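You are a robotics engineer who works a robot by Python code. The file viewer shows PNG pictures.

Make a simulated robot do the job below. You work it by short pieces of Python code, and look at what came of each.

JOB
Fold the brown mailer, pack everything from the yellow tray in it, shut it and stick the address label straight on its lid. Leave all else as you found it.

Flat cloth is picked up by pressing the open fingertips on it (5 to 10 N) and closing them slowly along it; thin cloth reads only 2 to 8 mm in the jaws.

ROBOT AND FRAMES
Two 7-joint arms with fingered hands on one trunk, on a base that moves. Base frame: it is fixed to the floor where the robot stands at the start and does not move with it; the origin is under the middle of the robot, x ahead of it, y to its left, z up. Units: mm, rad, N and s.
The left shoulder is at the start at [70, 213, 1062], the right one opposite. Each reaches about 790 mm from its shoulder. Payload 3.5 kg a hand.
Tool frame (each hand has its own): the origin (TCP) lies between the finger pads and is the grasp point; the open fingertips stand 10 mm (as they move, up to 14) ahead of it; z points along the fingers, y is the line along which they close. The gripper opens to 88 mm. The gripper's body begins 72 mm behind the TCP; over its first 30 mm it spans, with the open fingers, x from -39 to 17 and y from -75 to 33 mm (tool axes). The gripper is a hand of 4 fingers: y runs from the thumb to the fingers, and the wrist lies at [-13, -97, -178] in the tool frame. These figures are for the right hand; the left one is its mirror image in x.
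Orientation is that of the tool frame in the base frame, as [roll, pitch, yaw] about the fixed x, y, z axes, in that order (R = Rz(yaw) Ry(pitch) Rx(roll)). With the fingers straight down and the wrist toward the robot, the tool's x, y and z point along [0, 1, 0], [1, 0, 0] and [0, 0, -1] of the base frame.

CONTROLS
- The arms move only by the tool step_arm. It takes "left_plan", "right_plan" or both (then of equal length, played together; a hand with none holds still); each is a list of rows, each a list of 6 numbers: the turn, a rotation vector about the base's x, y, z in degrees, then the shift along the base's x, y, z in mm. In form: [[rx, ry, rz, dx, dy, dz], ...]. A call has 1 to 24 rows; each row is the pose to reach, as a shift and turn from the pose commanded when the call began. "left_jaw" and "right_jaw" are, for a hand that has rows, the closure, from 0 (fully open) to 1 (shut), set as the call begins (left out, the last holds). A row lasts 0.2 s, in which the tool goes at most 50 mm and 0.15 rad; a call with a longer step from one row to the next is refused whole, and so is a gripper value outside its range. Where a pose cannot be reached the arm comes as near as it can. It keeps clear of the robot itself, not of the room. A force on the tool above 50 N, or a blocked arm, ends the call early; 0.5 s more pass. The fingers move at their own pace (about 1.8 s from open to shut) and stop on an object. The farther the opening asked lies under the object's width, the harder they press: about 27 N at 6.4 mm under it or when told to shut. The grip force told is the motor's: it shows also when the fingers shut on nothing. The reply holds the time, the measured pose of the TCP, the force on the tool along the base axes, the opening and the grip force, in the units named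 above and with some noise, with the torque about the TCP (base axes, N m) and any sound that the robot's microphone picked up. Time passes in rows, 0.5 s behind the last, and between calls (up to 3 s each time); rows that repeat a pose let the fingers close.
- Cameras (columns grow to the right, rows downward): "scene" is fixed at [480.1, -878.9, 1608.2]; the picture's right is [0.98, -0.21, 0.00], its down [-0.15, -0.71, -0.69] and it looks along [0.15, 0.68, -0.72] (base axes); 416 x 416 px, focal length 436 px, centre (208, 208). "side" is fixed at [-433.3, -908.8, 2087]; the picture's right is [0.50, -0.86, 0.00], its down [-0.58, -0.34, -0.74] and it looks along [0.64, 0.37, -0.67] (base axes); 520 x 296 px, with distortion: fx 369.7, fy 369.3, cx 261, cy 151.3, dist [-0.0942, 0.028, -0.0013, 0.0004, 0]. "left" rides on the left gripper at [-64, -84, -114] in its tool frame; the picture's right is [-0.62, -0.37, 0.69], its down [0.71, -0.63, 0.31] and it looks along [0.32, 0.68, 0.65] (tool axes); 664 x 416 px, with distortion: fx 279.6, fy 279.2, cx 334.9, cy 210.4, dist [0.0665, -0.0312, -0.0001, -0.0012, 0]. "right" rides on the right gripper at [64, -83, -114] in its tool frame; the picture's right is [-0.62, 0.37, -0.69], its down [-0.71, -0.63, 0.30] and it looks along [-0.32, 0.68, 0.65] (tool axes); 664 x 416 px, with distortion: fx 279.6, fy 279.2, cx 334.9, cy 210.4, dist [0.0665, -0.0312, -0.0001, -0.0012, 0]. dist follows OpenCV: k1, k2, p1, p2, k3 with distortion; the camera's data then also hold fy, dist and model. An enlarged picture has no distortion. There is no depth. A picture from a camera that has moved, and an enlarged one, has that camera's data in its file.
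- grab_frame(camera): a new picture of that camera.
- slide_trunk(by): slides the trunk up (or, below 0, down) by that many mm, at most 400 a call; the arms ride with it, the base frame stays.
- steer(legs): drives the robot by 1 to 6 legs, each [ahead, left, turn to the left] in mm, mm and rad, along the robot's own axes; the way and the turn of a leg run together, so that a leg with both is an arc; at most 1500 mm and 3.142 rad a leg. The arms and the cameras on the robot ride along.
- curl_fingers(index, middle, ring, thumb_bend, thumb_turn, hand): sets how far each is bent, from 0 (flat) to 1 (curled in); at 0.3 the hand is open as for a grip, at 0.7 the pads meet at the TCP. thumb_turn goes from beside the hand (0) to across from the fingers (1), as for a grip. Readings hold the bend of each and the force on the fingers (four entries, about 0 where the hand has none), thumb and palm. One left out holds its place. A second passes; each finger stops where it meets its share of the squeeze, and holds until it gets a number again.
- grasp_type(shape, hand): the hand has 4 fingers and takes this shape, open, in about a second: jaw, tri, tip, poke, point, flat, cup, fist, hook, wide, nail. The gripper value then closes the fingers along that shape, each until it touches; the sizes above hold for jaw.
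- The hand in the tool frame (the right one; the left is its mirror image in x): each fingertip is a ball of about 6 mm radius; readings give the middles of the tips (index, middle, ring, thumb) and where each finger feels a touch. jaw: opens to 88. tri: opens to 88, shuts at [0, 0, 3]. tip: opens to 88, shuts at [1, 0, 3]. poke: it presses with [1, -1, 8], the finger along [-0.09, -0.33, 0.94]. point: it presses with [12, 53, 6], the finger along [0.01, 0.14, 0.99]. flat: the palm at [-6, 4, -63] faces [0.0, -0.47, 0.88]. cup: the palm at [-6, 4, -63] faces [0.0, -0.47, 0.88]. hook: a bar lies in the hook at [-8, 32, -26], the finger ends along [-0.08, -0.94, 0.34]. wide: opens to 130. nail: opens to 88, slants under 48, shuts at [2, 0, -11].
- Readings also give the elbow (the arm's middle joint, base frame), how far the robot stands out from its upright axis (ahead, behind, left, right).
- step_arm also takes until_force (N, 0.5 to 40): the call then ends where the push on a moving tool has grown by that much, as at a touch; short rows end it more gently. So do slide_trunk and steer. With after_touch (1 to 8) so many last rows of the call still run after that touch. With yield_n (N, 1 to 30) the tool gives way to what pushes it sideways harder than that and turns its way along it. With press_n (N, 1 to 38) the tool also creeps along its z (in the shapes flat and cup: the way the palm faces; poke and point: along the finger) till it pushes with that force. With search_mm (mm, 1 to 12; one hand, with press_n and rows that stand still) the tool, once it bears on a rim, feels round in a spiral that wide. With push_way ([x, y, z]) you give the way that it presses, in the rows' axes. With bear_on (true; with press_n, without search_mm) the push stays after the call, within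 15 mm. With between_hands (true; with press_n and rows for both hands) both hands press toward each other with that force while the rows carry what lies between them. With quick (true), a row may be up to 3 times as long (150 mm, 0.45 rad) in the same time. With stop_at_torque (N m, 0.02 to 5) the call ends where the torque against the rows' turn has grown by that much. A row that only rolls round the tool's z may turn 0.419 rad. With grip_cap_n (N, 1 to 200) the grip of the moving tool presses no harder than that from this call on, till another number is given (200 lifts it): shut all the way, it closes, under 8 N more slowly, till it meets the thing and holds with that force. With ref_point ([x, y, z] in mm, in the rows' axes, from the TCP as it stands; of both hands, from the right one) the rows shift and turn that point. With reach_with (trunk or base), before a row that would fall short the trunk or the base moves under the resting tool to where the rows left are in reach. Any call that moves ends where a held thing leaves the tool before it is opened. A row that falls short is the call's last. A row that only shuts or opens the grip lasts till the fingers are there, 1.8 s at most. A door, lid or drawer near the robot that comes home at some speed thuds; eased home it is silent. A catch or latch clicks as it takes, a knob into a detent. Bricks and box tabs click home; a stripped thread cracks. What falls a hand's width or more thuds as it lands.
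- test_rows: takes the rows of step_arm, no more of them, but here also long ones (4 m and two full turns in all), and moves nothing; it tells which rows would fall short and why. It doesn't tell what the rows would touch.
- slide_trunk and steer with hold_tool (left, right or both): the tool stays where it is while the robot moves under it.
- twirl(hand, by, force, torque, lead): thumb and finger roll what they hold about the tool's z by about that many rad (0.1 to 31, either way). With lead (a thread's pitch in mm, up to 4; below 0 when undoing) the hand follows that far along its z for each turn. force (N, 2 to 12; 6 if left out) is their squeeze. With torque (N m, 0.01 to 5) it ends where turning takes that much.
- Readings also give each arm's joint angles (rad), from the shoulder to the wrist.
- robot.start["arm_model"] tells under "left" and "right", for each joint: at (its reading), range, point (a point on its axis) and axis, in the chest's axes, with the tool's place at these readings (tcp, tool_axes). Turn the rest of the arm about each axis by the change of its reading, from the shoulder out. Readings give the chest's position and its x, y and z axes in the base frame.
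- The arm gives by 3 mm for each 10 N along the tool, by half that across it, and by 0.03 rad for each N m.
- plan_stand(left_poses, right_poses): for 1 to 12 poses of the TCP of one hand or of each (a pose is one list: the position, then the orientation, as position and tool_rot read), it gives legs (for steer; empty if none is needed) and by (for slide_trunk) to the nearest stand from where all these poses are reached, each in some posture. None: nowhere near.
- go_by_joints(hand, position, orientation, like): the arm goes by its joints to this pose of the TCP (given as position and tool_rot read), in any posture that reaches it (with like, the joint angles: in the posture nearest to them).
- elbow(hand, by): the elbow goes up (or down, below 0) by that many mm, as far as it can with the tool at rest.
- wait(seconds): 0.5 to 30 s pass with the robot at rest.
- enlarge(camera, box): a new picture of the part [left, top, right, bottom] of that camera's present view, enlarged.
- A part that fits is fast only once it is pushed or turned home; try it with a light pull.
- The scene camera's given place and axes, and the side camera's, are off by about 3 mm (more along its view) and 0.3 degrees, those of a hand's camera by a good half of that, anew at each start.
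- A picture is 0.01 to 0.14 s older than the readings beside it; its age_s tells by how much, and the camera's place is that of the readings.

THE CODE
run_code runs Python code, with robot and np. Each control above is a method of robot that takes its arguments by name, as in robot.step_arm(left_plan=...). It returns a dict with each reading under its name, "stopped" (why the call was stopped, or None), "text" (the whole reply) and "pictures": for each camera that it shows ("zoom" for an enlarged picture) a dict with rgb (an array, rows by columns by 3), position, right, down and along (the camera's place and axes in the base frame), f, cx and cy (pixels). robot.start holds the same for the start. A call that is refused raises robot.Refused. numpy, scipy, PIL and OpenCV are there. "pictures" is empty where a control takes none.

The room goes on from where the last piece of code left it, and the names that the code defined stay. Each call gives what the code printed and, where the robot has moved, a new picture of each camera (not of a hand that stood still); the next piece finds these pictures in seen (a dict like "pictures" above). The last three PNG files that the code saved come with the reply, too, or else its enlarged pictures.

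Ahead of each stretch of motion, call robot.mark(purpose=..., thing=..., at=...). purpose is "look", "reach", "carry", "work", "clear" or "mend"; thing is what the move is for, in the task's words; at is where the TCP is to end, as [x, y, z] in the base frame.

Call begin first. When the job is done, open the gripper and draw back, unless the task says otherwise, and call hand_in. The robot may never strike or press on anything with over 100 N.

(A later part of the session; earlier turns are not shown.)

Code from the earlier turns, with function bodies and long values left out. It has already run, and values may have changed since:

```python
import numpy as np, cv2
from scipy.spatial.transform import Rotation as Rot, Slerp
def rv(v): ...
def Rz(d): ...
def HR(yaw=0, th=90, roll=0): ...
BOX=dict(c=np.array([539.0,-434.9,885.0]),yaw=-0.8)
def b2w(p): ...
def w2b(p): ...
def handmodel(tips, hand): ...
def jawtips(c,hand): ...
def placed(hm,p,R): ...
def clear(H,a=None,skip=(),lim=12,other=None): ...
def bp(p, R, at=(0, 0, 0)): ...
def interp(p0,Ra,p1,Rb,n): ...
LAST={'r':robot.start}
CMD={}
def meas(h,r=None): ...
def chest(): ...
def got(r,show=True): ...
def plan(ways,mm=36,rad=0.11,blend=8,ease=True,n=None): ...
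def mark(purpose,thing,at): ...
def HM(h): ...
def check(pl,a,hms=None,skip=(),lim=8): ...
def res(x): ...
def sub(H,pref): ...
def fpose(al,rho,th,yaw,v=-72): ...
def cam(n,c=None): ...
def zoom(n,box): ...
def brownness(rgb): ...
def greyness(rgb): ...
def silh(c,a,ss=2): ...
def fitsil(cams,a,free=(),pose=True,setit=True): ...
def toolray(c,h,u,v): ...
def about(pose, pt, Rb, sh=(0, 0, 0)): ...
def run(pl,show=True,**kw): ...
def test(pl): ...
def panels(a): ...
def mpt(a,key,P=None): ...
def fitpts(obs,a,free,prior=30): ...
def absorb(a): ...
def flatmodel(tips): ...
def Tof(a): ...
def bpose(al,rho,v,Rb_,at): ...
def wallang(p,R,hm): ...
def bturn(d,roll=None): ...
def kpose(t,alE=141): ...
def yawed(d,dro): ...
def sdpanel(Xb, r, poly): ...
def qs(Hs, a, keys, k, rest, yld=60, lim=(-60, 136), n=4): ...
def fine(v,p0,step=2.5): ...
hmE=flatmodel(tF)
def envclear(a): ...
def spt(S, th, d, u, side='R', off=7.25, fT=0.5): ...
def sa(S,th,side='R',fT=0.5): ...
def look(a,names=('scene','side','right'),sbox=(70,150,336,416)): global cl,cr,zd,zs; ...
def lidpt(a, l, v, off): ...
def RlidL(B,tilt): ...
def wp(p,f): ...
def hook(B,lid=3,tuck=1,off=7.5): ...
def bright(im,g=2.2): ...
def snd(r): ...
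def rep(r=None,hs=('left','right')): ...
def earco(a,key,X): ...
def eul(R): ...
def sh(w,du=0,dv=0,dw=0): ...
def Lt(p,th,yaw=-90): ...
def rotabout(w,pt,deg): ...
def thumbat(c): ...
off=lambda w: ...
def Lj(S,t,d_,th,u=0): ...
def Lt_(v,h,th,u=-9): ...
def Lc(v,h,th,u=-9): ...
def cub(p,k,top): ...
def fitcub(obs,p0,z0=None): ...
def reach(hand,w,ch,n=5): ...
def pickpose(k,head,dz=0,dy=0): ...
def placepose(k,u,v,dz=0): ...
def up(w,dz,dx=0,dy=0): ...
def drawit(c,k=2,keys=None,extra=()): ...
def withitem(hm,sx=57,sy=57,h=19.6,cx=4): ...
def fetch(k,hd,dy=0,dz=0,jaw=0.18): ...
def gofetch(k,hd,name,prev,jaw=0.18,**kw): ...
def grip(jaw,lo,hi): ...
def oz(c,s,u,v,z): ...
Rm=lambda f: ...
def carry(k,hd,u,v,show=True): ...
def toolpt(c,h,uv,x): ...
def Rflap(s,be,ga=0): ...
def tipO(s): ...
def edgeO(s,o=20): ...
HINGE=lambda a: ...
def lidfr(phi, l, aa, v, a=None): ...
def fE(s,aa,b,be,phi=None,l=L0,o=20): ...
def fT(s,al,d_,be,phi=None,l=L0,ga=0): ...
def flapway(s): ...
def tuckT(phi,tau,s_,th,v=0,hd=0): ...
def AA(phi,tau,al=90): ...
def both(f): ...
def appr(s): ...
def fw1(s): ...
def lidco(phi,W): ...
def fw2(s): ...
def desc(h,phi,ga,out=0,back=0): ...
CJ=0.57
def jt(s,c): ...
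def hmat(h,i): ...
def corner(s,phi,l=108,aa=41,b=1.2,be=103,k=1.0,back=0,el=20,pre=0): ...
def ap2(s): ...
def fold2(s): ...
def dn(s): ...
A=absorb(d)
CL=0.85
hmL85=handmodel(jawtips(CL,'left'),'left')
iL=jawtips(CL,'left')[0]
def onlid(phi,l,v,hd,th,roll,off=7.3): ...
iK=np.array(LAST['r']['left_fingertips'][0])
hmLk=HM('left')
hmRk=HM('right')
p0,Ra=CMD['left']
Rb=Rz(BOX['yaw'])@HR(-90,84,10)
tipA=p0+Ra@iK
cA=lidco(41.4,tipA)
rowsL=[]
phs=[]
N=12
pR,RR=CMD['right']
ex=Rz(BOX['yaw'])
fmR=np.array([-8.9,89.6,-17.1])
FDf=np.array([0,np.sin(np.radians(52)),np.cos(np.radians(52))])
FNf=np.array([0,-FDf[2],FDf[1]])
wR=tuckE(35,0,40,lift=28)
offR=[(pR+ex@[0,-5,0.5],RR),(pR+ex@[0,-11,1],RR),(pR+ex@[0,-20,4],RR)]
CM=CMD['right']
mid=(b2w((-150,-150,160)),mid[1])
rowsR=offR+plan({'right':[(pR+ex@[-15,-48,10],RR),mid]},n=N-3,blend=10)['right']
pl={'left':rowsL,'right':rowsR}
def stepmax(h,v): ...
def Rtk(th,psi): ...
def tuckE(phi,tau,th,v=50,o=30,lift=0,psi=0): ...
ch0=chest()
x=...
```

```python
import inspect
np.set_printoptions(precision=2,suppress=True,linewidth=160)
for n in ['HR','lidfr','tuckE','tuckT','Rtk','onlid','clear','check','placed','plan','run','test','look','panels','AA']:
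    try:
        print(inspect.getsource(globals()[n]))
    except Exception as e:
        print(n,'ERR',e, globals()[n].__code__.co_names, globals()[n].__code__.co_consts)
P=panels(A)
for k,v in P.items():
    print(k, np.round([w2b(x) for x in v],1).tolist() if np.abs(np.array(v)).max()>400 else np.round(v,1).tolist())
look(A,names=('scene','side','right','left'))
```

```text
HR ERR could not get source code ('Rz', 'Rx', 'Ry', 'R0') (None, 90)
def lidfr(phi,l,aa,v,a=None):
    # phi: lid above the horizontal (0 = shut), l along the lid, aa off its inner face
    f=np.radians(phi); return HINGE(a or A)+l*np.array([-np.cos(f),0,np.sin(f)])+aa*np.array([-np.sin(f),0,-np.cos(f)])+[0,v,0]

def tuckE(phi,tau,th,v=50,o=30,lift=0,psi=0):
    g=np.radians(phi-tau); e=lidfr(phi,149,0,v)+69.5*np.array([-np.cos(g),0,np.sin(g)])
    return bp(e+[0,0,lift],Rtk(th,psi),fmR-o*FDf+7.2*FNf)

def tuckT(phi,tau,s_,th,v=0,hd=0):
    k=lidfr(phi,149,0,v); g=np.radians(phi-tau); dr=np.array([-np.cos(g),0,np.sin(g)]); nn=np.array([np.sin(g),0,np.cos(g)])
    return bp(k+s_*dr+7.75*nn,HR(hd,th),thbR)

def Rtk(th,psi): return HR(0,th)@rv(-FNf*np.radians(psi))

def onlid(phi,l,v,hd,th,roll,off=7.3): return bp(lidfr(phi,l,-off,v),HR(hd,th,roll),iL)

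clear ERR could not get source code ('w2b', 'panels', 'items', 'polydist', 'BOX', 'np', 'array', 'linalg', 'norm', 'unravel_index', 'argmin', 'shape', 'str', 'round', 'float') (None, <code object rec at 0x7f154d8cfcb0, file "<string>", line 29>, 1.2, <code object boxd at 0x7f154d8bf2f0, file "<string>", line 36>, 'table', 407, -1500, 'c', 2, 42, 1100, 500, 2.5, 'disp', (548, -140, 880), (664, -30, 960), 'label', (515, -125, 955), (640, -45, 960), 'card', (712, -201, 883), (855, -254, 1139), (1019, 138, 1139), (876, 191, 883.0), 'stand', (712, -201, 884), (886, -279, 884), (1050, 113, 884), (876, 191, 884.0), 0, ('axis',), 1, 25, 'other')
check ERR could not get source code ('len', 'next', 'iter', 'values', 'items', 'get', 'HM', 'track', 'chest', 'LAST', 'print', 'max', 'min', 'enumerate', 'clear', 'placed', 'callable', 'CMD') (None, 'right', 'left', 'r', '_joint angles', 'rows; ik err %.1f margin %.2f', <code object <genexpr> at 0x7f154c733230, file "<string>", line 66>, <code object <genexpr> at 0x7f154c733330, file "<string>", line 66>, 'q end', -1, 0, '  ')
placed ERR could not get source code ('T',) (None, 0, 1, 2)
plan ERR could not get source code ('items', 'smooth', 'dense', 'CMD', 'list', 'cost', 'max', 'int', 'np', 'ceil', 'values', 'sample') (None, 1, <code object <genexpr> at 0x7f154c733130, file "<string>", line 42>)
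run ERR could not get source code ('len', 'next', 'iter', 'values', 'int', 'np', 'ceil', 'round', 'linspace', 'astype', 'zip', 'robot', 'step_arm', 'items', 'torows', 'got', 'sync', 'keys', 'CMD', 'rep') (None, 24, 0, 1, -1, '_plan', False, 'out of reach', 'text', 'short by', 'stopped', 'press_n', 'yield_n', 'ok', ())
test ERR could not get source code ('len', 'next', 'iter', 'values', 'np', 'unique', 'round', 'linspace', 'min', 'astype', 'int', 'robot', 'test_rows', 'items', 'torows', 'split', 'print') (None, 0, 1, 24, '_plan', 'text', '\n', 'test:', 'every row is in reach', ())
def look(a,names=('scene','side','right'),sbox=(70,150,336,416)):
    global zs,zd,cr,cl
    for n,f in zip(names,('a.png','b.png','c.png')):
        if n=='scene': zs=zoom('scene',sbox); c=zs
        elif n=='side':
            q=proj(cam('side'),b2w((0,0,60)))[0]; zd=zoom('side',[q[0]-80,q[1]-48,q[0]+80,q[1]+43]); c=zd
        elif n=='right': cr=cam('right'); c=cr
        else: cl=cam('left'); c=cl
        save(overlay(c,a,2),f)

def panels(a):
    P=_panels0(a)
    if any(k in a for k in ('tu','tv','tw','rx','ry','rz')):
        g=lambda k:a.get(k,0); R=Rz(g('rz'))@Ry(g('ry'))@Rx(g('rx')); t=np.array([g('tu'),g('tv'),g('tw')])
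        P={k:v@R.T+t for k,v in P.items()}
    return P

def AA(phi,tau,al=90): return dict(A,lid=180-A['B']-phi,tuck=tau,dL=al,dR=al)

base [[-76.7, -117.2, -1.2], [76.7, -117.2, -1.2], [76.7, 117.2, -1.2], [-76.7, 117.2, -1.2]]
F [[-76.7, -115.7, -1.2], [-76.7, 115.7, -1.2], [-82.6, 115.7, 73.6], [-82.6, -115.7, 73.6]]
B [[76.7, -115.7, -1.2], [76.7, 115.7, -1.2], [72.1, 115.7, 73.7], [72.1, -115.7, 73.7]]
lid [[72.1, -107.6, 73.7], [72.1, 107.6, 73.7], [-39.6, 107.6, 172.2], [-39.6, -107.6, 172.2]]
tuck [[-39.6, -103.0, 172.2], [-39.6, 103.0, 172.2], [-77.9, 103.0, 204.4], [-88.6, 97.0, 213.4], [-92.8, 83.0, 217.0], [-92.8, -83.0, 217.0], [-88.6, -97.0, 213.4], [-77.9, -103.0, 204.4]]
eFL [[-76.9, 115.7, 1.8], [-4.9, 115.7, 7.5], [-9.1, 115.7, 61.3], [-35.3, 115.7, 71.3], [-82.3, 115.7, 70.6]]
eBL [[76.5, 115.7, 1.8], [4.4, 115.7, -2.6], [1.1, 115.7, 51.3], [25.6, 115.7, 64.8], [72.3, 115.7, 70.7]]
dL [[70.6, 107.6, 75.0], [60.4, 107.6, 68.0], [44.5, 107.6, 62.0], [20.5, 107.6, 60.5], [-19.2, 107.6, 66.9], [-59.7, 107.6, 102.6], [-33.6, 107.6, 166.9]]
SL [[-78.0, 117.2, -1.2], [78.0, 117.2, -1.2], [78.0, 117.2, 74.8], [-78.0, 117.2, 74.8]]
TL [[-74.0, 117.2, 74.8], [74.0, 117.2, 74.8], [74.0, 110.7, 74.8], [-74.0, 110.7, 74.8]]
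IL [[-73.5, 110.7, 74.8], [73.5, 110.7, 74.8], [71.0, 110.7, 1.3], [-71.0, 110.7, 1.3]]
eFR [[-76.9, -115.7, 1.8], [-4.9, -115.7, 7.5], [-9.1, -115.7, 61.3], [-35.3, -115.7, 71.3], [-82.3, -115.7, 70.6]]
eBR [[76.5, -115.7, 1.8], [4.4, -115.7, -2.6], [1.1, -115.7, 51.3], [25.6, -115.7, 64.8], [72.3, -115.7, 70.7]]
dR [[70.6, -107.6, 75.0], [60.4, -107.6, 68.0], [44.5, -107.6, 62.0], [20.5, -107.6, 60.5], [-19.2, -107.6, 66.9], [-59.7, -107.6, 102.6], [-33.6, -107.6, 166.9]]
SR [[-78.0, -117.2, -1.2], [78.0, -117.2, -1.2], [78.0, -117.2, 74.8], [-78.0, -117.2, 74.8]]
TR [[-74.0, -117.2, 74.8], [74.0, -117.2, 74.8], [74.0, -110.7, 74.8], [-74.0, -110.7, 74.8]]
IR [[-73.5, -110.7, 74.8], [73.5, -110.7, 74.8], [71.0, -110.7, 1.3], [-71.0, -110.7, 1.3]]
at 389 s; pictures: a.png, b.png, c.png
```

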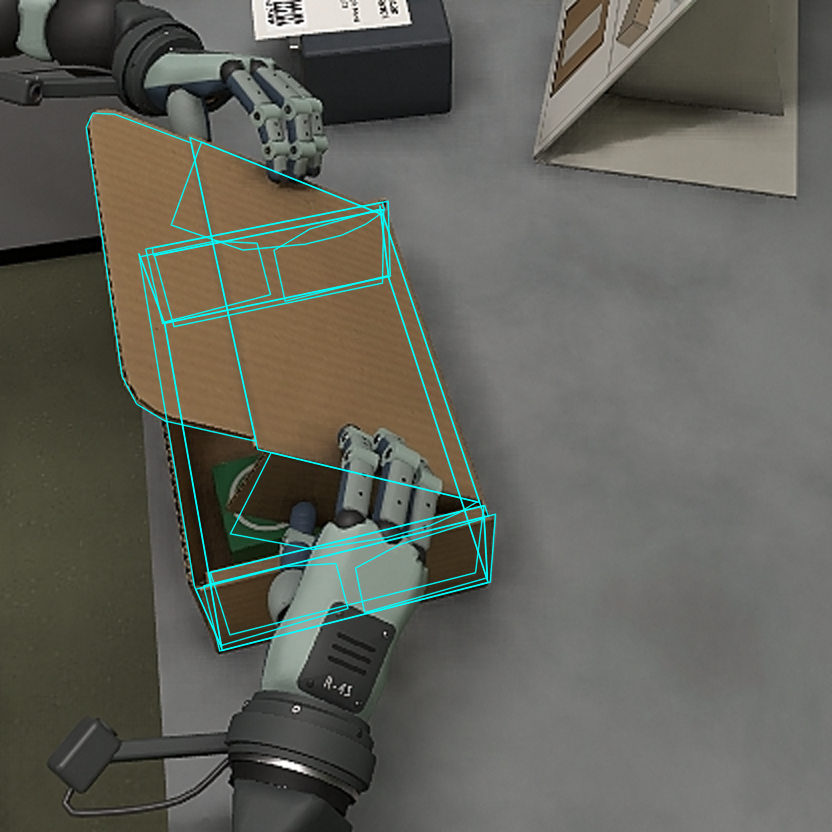

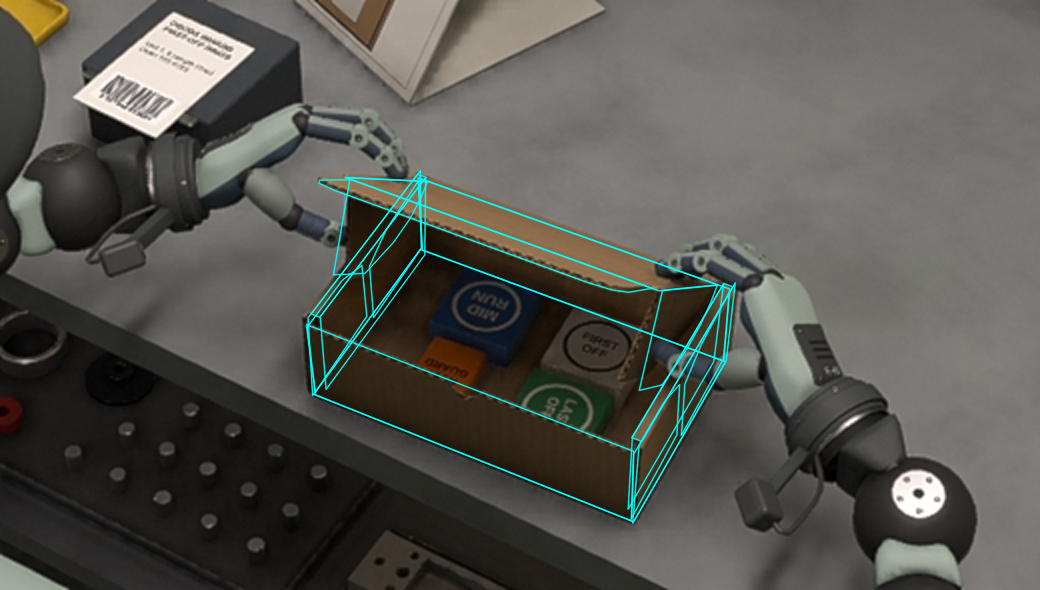

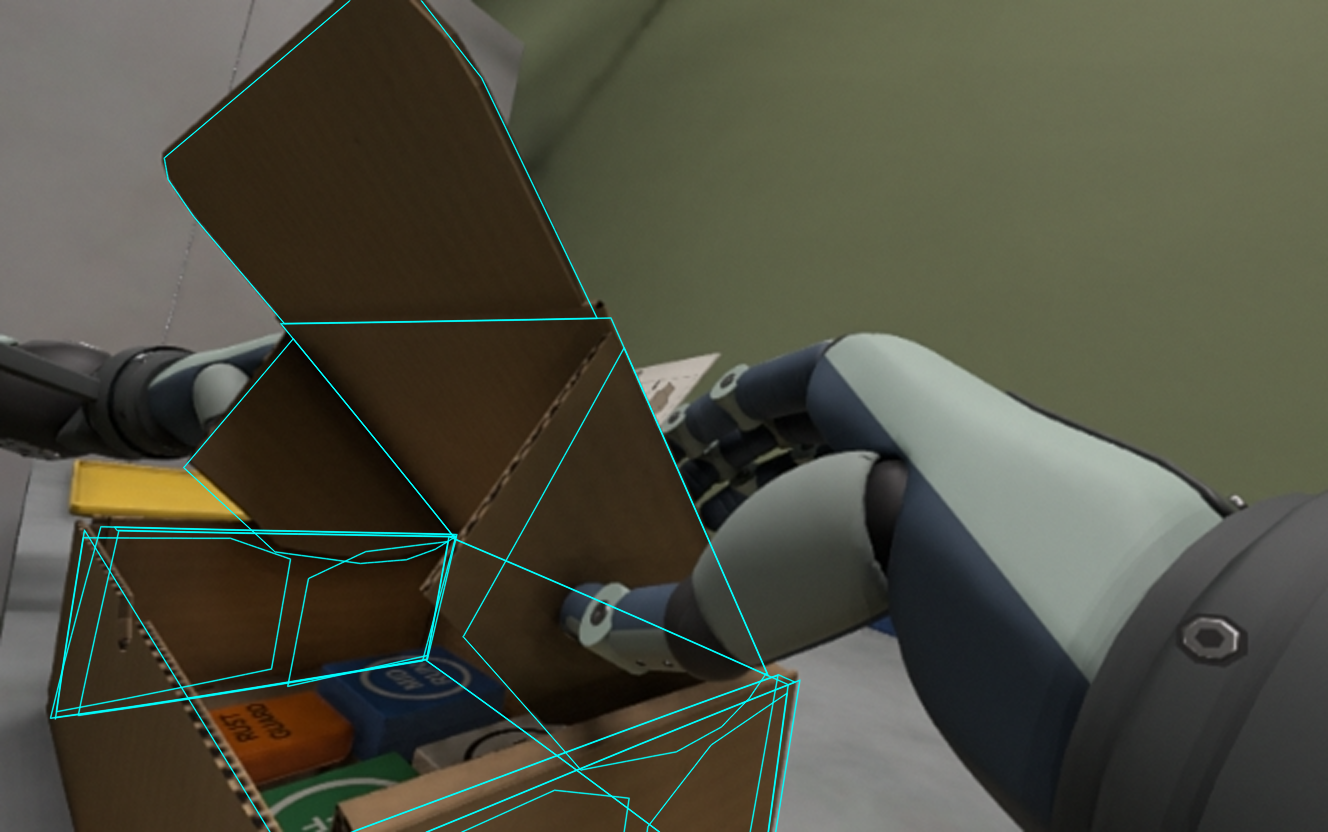

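```python
print(type(hmE), len(hmE), hmE[:3])
print(fmR,FDf,FNf)
def show_h(hm,p,R):
    H=placed(hm,p,R)
    return H
pL,RL=pl['left'][-1]
HL=placed(HM('left'),pL,RL)
print(HL[:2])
for psi in (20,35):
  print('psi',psi)
  for tau,th in [(0,40),(20,34),(35,22),(50,13),(72,12)]:
    p,R=tuckE(35,tau,th,v=50,o=30,psi=psi)
    H=placed(hmE,p,R)
    print(tau,th,np.round(w2b(p),1), clear(H,AA(35,tau),other=HL,lim=10))
```

```text
3.83,   10.33,  -51.  ],
       [  80.  ,    8.8 ,  -53.2 ]]), array([ 8.  ,  7.89,  7.78,  7.67,  7.56,  7.44,  7.33,  7.22,  7.11,  7.  ,  7.  ,  6.9 ,  6.8 ,  6.7 ,  6.6 ,  6.5 ,  6.5 ,  6.33,  6.17,  6.  , 19.  ,
       18.38, 17.75, 17.12, 16.5 , 15.88, 15.25, 14.62, 14.  ,  8.  ,  7.9 ,  7.8 ,  7.7 ,  7.6 ,  7.5 ,  7.4 ,  7.3 ,  7.2 ,  7.1 ,  7.  ,  7.  ,  6.9 ,
        6.8 ,  6.7 ,  6.6 ,  6.5 ,  6.5 ,  6.33,  6.17,  6.  , 19.  , 18.38, 17.75, 17.12, 16.5 , 15.88, 15.25, 14.62, 14.  ,  8.  ,  7.89,  7.78,  7.67,
        7.56,  7.44,  7.33,  7.22,  7.11,  7.  ,  7.  ,  6.9 ,  6.8 ,  6.7 ,  6.6 ,  6.5 ,  6.5 ,  6.33,  6.17,  6.  , 19.  , 18.38, 17.75, 17.12, 16.5 ,
       15.88, 15.25, 14.62, 14.  , 36.  , 40.5 , 45.  , 23.  , 23.  , 10.  , 10.  , 10.  , 10.  , 10.  , 10.  , 10.  , 10.  , 10.  , 13.  , 12.5 , 12.  ,
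       11.5 , 11.  , 10.5 , 10.  , 10.  ,  9.67,  9.33,  9.  ,  8.67,  8.33,  8.  ,  8.  ,  7.75,  7.5 ,  7.25,  7.  ,  6.75,  6.5 ]), array(['index1', 'index1', 'index1', 'index1', 'index1', 'index1', 'index1', 'index1', 'index1', 'index1', 'index2', 'index2', 'index2', 'index2', 'index2',
       'index2', 'index3', 'index3', 'index3', 'index3', 'palm', 'palm', 'palm', 'palm', 'palm', 'palm', 'palm', 'palm', 'palm', 'middle1', 'middle1',
       'middle1', 'middle1', 'middle1', 'middle1', 'middle1', 'middle1', 'middle1', 'middle1', 'middle1', 'middle2', 'middle2', 'middle2', 'middle2',
       'middle2', 'middle2', 'middle3', 'middle3', 'middle3', 'middle3', 'palm', 'palm', 'palm', 'palm', 'palm', 'palm', 'palm', 'palm', 'palm', 'ring1',
       'ring1', 'ring1', 'ring1', 'ring1', 'ring1', 'ring1', 'ring1', 'ring1', 'ring1', 'ring2', 'ring2', 'ring2', 'ring2', 'ring2', 'ring2', 'ring3', 'ring3',
       'ring3', 'ring3', 'palm', 'palm', 'palm', 'palm', 'palm', 'palm', 'palm', 'palm', 'palm', 'wrist', 'wrist', 'wrist', 'cam', 'cam', 'cam', 'cam', 'cam',
       'cam', 'cam', 'cam', 'cam', 'cam', 'cam', 'thumb1', 'thumb1', 'thumb1', 'thumb1', 'thumb1', 'thumb1', 'thumb1', 'thumb2', 'thumb2', 'thumb2', 'thumb2',
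       'thumb2', 'thumb2', 'thumb2', 'thumb3', 'thumb3', 'thumb3', 'thumb3', 'thumb3', 'thumb3', 'thumb3'], dtype='<U7'))
[ -8.9  89.6 -17.1] [0.   0.79 0.62] [ 0.   -0.62  0.79]
(array([[ 523.9 , -335.73, 1061.38],
       [ 524.89, -337.15, 1057.29],
       [ 525.88, -338.58, 1053.2 ],
       [ 526.87, -340.  , 1049.11],
       [ 527.86, -341.42, 1045.02],
       [ 528.85, -342.84, 1040.92],
       [ 529.84, -344.26, 1036.83],
       [ 530.83, -345.68, 1032.74],
       [ 531.83, -347.1 , 1028.65],
       [ 532.82, -348.52, 1024.56],
       [ 532.82, -348.52, 1024.56],
       [ 533.69, -347.96, 1020.5 ],
       [ 534.57, -347.39, 1016.43],
       [ 535.44, -346.83, 1012.36],
       [ 536.32, -346.27, 1008.29],
       [ 537.19, -345.7 , 1004.23],
       [ 537.19, -345.7 , 1004.23],
       [ 537.88, -343.94, 1000.71],
       [ 538.56, -342.18,  997.18],
       [ 539.25, -340.41,  993.66],
       [ 522.69, -258.12, 1092.4 ],
       [ 523.07, -266.71, 1089.48],
       [ 523.45, -275.3 , 1086.56],
       [ 523.83, -283.89, 1083.63],
       [ 524.21, -292.48, 1080.71],
       [ 524.6 , -301.07, 1077.78],
       [ 524.98, -309.66, 1074.86],
       [ 525.36, -318.24, 1071.94],
       [ 525.74, -326.83, 1069.01],
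       [ 541.63, -335.8 , 1064.61],
       [ 542.37, -337.33, 1060.51],
       [ 543.1 , -338.86, 1056.42],
       [ 543.83, -340.39, 1052.32],
       [ 544.57, -341.92, 1048.23],
       [ 545.3 , -343.45, 1044.14],
       [ 546.03, -344.98, 1040.04],
       [ 546.77, -346.51, 1035.95],
       [ 547.5 , -348.04, 1031.86],
       [ 548.24, -349.58, 1027.76],
       [ 548.24, -349.58, 1027.76],
       [ 548.85, -348.89, 1023.68],
       [ 549.47, -348.2 , 1019.59],
       [ 550.09, -347.51, 1015.51],
       [ 550.71, -346.82, 1011.42],
       [ 551.33, -346.13, 1007.34],
       [ 551.33, -346.13, 1007.34],
       [ 551.77, -344.12, 1003.92],
       [ 552.22, -342.11, 1000.51],
       [ 552.66, -340.1 ,  997.09],
       [ 533.31, -257.57, 1094.28],
       [ 534.14, -266.26, 1091.44],
       [ 534.97, -274.95, 1088.61],
       [ 535.79, -283.64, 1085.78],
       [ 536.62, -292.33, 1082.95],
       [ 537.45, -301.02, 1080.12],
       [ 538.28, -309.71, 1077.28],
       [ 539.11, -318.4 , 1074.45],
       [ 539.94, -327.08, 1071.62],
       [ 559.23, -331.89, 1067.42],
       [ 559.71, -333.95, 1063.5 ],
       [ 560.2 , -336.02, 1059.58],
       [ 560.68, -338.08, 1055.65],
       [ 561.16, -340.14, 1051.73],
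       [ 561.65, -342.2 , 1047.8 ],
       [ 562.13, -344.26, 1043.88],
       [ 562.61, -346.33, 1039.96],
       [ 563.1 , -348.39, 1036.03],
       [ 563.58, -350.45, 1032.11],
       [ 563.58, -350.45, 1032.11],
       [ 563.97, -349.81, 1027.96],
       [ 564.36, -349.17, 1023.81],
       [ 564.75, -348.53, 1019.67],
       [ 565.14, -347.89, 1015.52],
       [ 565.53, -347.25, 1011.37],
       [ 565.53, -347.25, 1011.37],
       [ 565.77, -345.  , 1008.06],
       [ 566.01, -342.75, 1004.75],
       [ 566.25, -340.5 , 1001.43],
       [ 543.93, -257.01, 1096.15],
       [ 545.19, -265.3 , 1093.36],
       [ 546.45, -273.6 , 1090.57],
       [ 547.71, -281.89, 1087.77],
       [ 548.96, -290.19, 1084.98],
       [ 550.22, -298.48, 1082.19],
       [ 551.48, -306.77, 1079.4 ],
       [ 552.74, -315.07, 1076.6 ],
       [ 554.  , -323.36, 1073.81],
       [ 524.66, -285.43, 1070.91],
       [ 525.92, -284.46, 1064.79],
       [ 527.17, -283.5 , 1058.67],
       [ 528.43, -282.53, 1052.56],
       [ 529.69, -281.56, 1046.44],
       [ 530.95, -280.59, 1040.32],
       [ 532.2 , -279.63, 1034.2 ],
       [ 532.2 , -279.63, 1034.2 ],
       [ 533.27, -280.29, 1029.37],
       [ 534.34, -280.96, 1024.54],
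       [ 535.42, -281.63, 1019.71],
       [ 536.49, -282.29, 1014.88],
       [ 537.56, -282.96, 1010.05],
       [ 538.63, -283.63, 1005.23],
       [ 538.63, -283.63, 1005.23],
       [ 539.53, -285.37, 1001.46],
       [ 540.43, -287.1 ,  997.7 ],
       [ 541.33, -288.84,  993.93],
       [ 542.24, -290.58,  990.17],
       [ 530.6 , -243.25, 1116.9 ],
       [ 525.52, -222.47, 1139.48],
       [ 520.45, -201.7 , 1162.06],
       [ 448.63, -217.09, 1095.37],
       [ 448.81, -217.18, 1094.39],
       [ 457.4 , -216.  , 1102.99],
       [ 463.39, -217.55, 1105.5 ],
       [ 469.38, -219.09, 1108.02],
       [ 475.37, -220.64, 1110.53],
       [ 481.37, -222.19, 1113.05],
       [ 487.36, -223.74, 1115.56],
       [ 493.35, -225.28, 1118.08],
       [ 499.34, -226.83, 1120.59],
       [ 505.34, -228.38, 1123.11]]), array([ 8.  ,  7.89,  7.78,  7.67,  7.56,  7.44,  7.33,  7.22,  7.11,  7.  ,  7.  ,  6.9 ,  6.8 ,  6.7 ,  6.6 ,  6.5 ,  6.5 ,  6.33,  6.17,  6.  , 19.  ,
       18.38, 17.75, 17.12, 16.5 , 15.88, 15.25, 14.62, 14.  ,  8.  ,  7.89,  7.78,  7.67,  7.56,  7.44,  7.33,  7.22,  7.11,  7.  ,  7.  ,  6.9 ,  6.8 ,
        6.7 ,  6.6 ,  6.5 ,  6.5 ,  6.33,  6.17,  6.  , 19.  , 18.38, 17.75, 17.12, 16.5 , 15.88, 15.25, 14.62, 14.  ,  8.  ,  7.89,  7.78,  7.67,  7.56,
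        7.44,  7.33,  7.22,  7.11,  7.  ,  7.  ,  6.9 ,  6.8 ,  6.7 ,  6.6 ,  6.5 ,  6.5 ,  6.33,  6.17,  6.  , 19.  , 18.38, 17.75, 17.12, 16.5 , 15.88,
       15.25, 14.62, 14.  , 13.  , 12.5 , 12.  , 11.5 , 11.  , 10.5 , 10.  ,  8.  ,  7.92,  7.83,  7.75,  7.67,  7.58,  7.5 ,  7.5 ,  7.25,  7.  ,  6.75,
        6.5 , 36.  , 40.5 , 45.  , 23.  , 23.  , 10.  , 10.  , 10.  , 10.  , 10.  , 10.  , 10.  , 10.  , 10.  ]))
psi 20
0 40 [-124.7   48.1  132.4] {'tuck': ('ring2', -2.4)}
20 34 [-127.9   48.1  109. ] {'tuck': ('ring2', -2.4)}
35 22 [-115.8   48.1   90.3] {'tuck': ('ring2', -2.4)}
50 13 [-102.7   48.1   73.7] {'tuck': ('ring2', -2.4)}
72 12 [-89.9  48.1  50.1] {'tuck': ('ring2', -2.4)}
psi 35
0 40 [-123.2   40.   132.7] {'tuck': ('ring1', -2.3)}
20 34 [-126.4   40.   109.5] {'tuck': ('ring1', -2.3)}
35 22 [-114.5   40.    91. ] {'tuck': ('ring1', -2.3)}
50 13 [-101.5   40.    74.7] {'tuck': ('ring1', -2.3)}
72 12 [-88.7  40.   51.1] {'tuck': ('ring1', -2.4)}
at 389 s; pictures: none, as the robot has not moved
```

```python
if test(pl):
    mark('work','lid of the brown mailer (hold it down, free the right hand for the tuck flap)',pl['left'][-1][0])
    r=run(pl)
    print(r.get('left_touch'), r.get('right_touch'))
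    look(AA(35,0),names=('scene','side','right'))
```

```text
test: every row is in reach
t 392.2 stopped: None | []
  left box [ 35.83  91.67 117.5 ] rpy [174.12 -10.26   3.09] F [1.46 1.03 4.4 ] w 37.3 ff [4.1, 0.0, 0.1, 0.1, 0.0, 0.0] q [1.79, 0.35, 1.03, 0.92, 0.46, -0.83, -2.05]
  right box [-150.73 -149.1   160.7 ] rpy [127.54 -21.77 129.77] F [ 0.35  0.98 -0.7 ] w 37.5 ff [0.1, 0.1, 0.1, 0.0, 0.0, 0.1] q [1.68, 1.36, 0.79, 2.24, -0.59, 0.06, -1.58]
[[-7.2, 23.9, 10.0], None, None, None] None
at 392 s; pictures: scene, right, left, side, a.png, b.png, c.png
```

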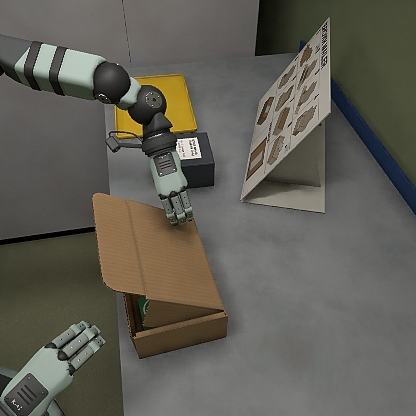

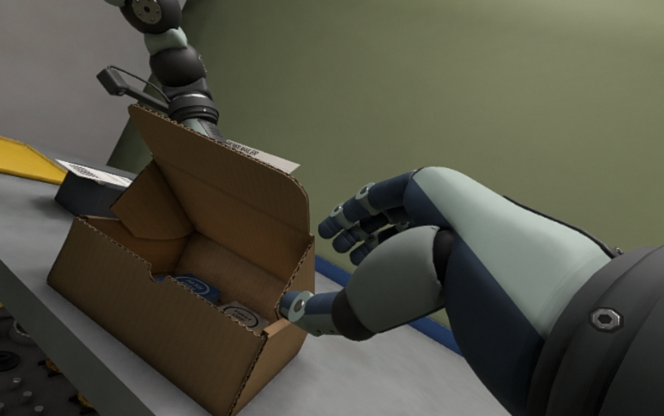

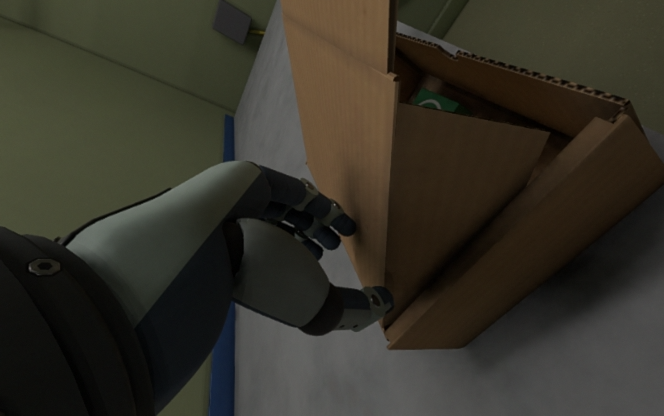

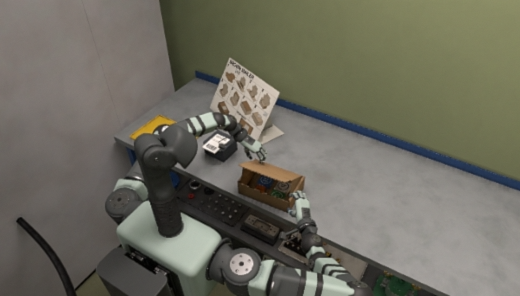

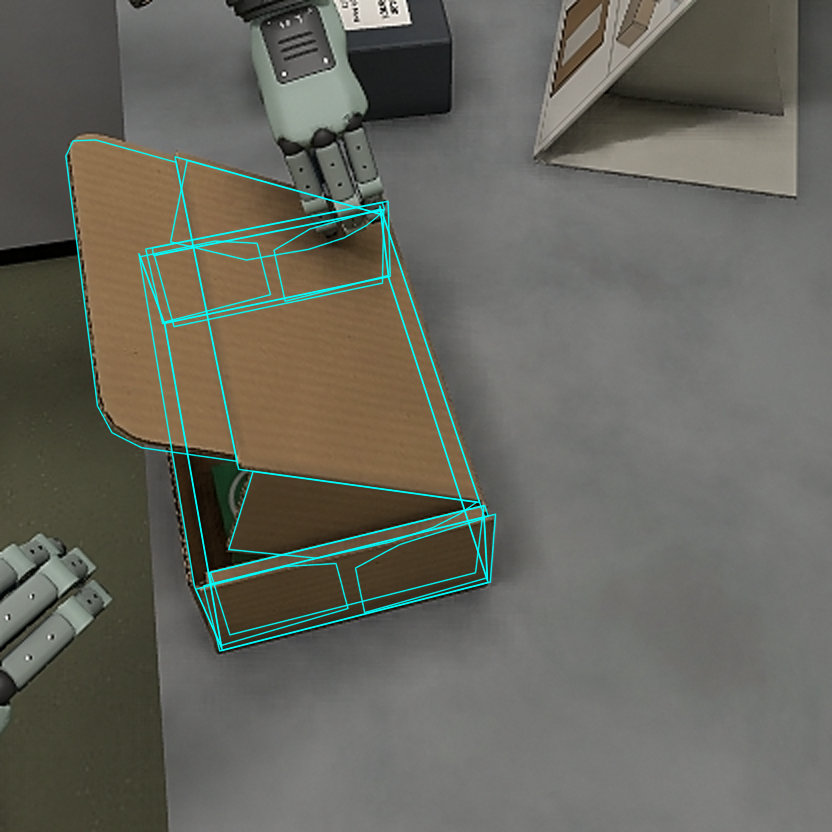

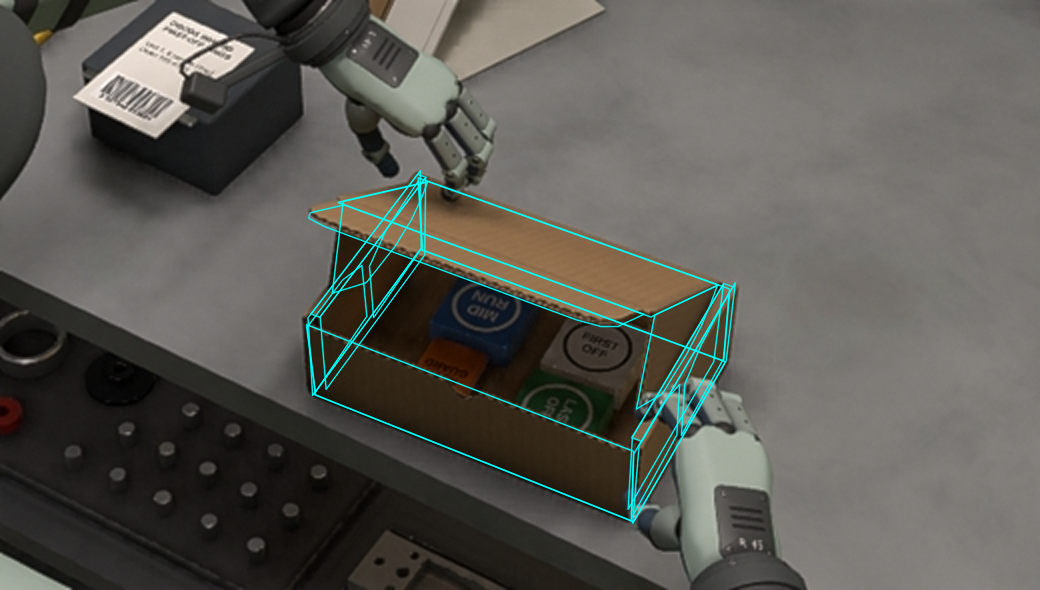

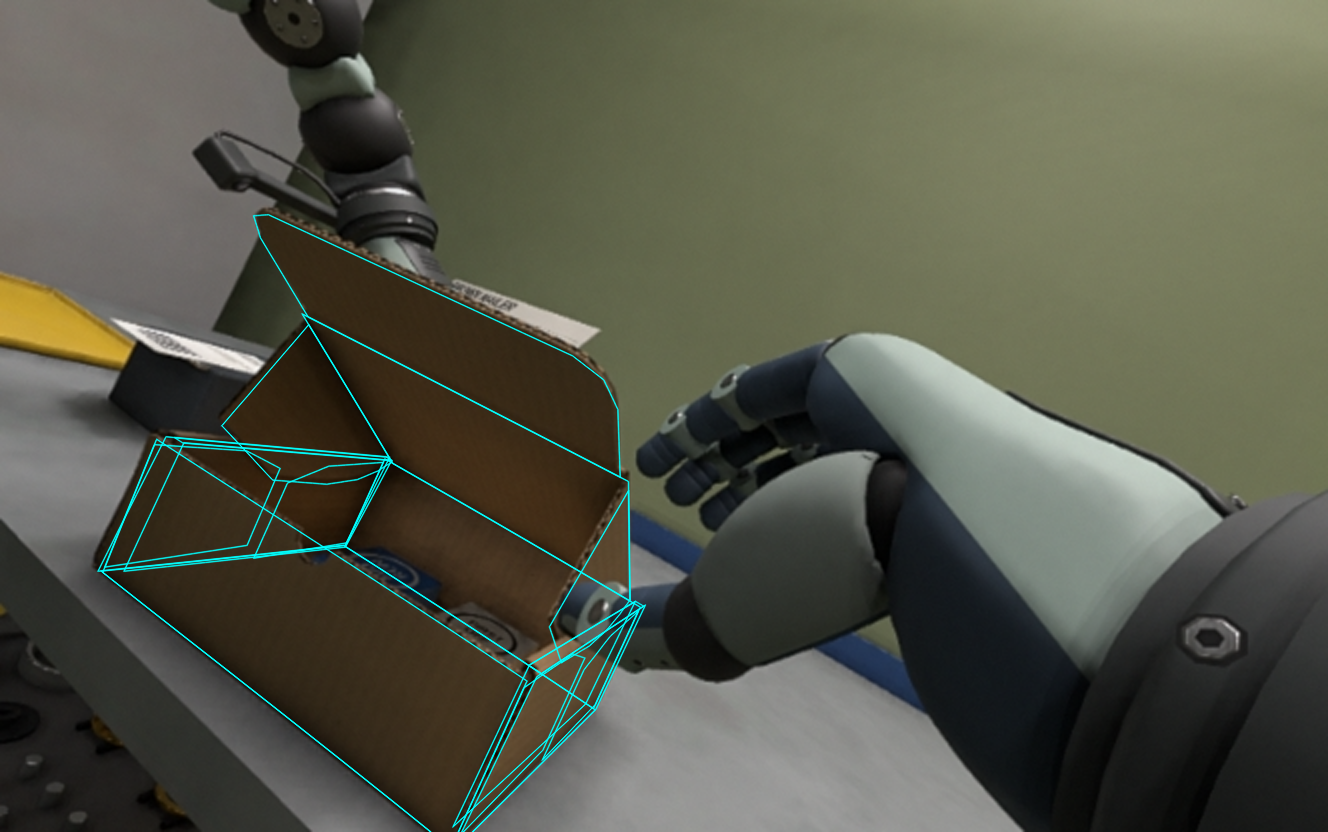

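```python
a0=AA(36,0)
print('flat here',clear(placed(hmE,*CMD['right']),a0,lim=30))
HL=placed(HM('left'),*meas(LAST['r'],'left')) if False else placed(HM('left'),*CMD['left'])
psi=35
w0=tuckE(36,0,40,lift=30,psi=psi); w1=tuckE(36,0,40,lift=2,psi=psi)
print(w2b(w0[0]))
mid=(b2w((-160,-70,170)), interp(CMD['right'][0],CMD['right'][1],w0[0],w0[1],2)[0][1])
plA=plan({'right':[mid,w0,w1]},mm=34,rad=0.11)
print(len(plA['right']))
check(plA,a0,hms={'right':hmE},lim=10)
print(test(plA))
ways=[tuckE(35,t,th,psi=psi) for t,th in [(0,40),(10,37),(20,34),(35,22),(50,13),(61,12),(72,12)]]
for w in ways: print(w2b(w[0]))
```

```text
flat here {}
[-120.97   40.04  165.81]
7
right 7 rows; ik err 0.0 margin 0.13 q end [ 1.48  0.58  0.95  2.17 -0.87  0.8  -2.21]
   6 {'tuck': ('ring1', -0.5)}
test: every row is in reach
True
[-123.18   40.04  132.71]
[-125.75   40.04  121.45]
[-126.37   40.04  109.49]
[-114.47   40.04   91.04]
[-101.51   40.04   74.67]
[-95.69  40.04  62.47]
[-88.73  40.04  51.11]
at 392 s; pictures: scene, side
```

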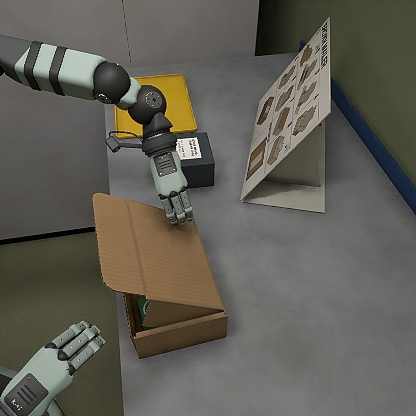

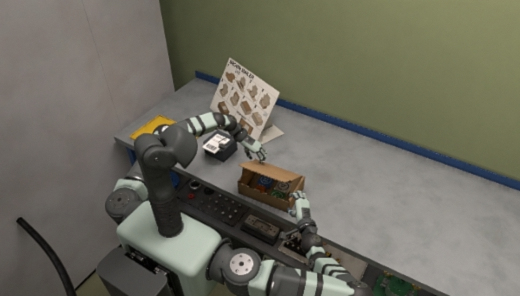

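```python
mark('reach','tuck flap of the brown mailer',w1[0])
r=robot.curl_fingers(index=0,middle=0,ring=0,thumb_bend=0.7,thumb_turn=0,hand='right'); got(r); rep(r)
r=run(plA)
print(r.get('right_touch'))
plB=plan({'right':[tuckE(35.5,t,th,psi=psi) for t,th in [(0,40),(10,37),(20,34),(28,28),(35,22)]]},mm=8,rad=0.06,blend=3)
print(len(plB['right']))
if test(plB):
    mark('work','tuck flap of the brown mailer (fold it down)',plB['right'][-1][0])
    r=run(plB)
    print(r.get('left_touch'), r.get('right_touch'))
    look(AA(35.5,35),names=('scene','side','left'))
```

```text
t 393.5 stopped: None | []
  left box [ 35.99  92.86 116.4 ] rpy [174.01 -10.31   3.21] F [1.6  1.82 3.5 ] w 38.1 ff [3.7, 0.0, 0.0, 0.0, 0.0, 0.1] q [1.79, 0.35, 1.02, 0.92, 0.46, -0.83, -2.05]
  right box [-150.81 -148.59  161.1 ] rpy [127.48 -21.83 129.83] F [0.25 0.89 0.1 ] w 67.8 ff [0.0, 0.0, 0.0, 0.0, 0.1, 0.0] q [1.67, 1.36, 0.79, 2.24, -0.6, 0.06, -1.58]
t 393.5 stopped: None | []
  left box [ 35.99  92.86 116.4 ] rpy [174.01 -10.31   3.21] F [1.6  1.82 3.5 ] w 38.1 ff [3.7, 0.0, 0.0, 0.0, 0.0, 0.1] q [1.79, 0.35, 1.02, 0.92, 0.46, -0.83, -2.05]
  right box [-150.81 -148.59  161.1 ] rpy [127.48 -21.83 129.83] F [0.25 0.89 0.1 ] w 67.8 ff [0.0, 0.0, 0.0, 0.0, 0.1, 0.0] q [1.67, 1.36, 0.79, 2.24, -0.6, 0.06, -1.58]
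t 395.4 stopped: None | []
  left box [ 35.5   91.18 117.3 ] rpy [173.89 -10.08   3.21] F [0.52 0.37 2.7 ] w 37.9 ff [2.7, 0.0, 0.0, 0.0, 0.0, 0.0] q [1.79, 0.35, 1.03, 0.92, 0.46, -0.83, -2.05]
  right box [-122.48   40.28  137.9 ] rpy [132.3    6.93 127.37] F [-0.09  0.11 -0.5 ] w 85.9 ff [0.0, 0.0, 0.0, 0.1, 0.0, 0.0] q [1.47, 0.58, 0.97, 2.19, -0.87, 0.82, -2.24]
None
7
test: every row is in reach
t 397.5 stopped: None | []
  left box [ 33.86  90.57 114.  ] rpy [173.78  -9.97   3.21] F [-0.39  0.12  0.  ] w 37.4 ff [0.0, 0.0, 0.1, 0.0, 0.1, 0.1] q [1.79, 0.35, 1.03, 0.92, 0.46, -0.83, -2.05]
  right box [-117.1   41.6   92.1] rpy [116.65  16.84 123.87] F [-0.28  0.32  0.3 ] w 88.0 ff [0.3, 0.1, 0.1, 0.1, 0.0, 0.1] q [1.16, 0.46, 0.93, 1.91, -1.29, 0.44, -2.67]
None None
at 397 s; pictures: scene, right, side, a.png, b.png, c.png
```

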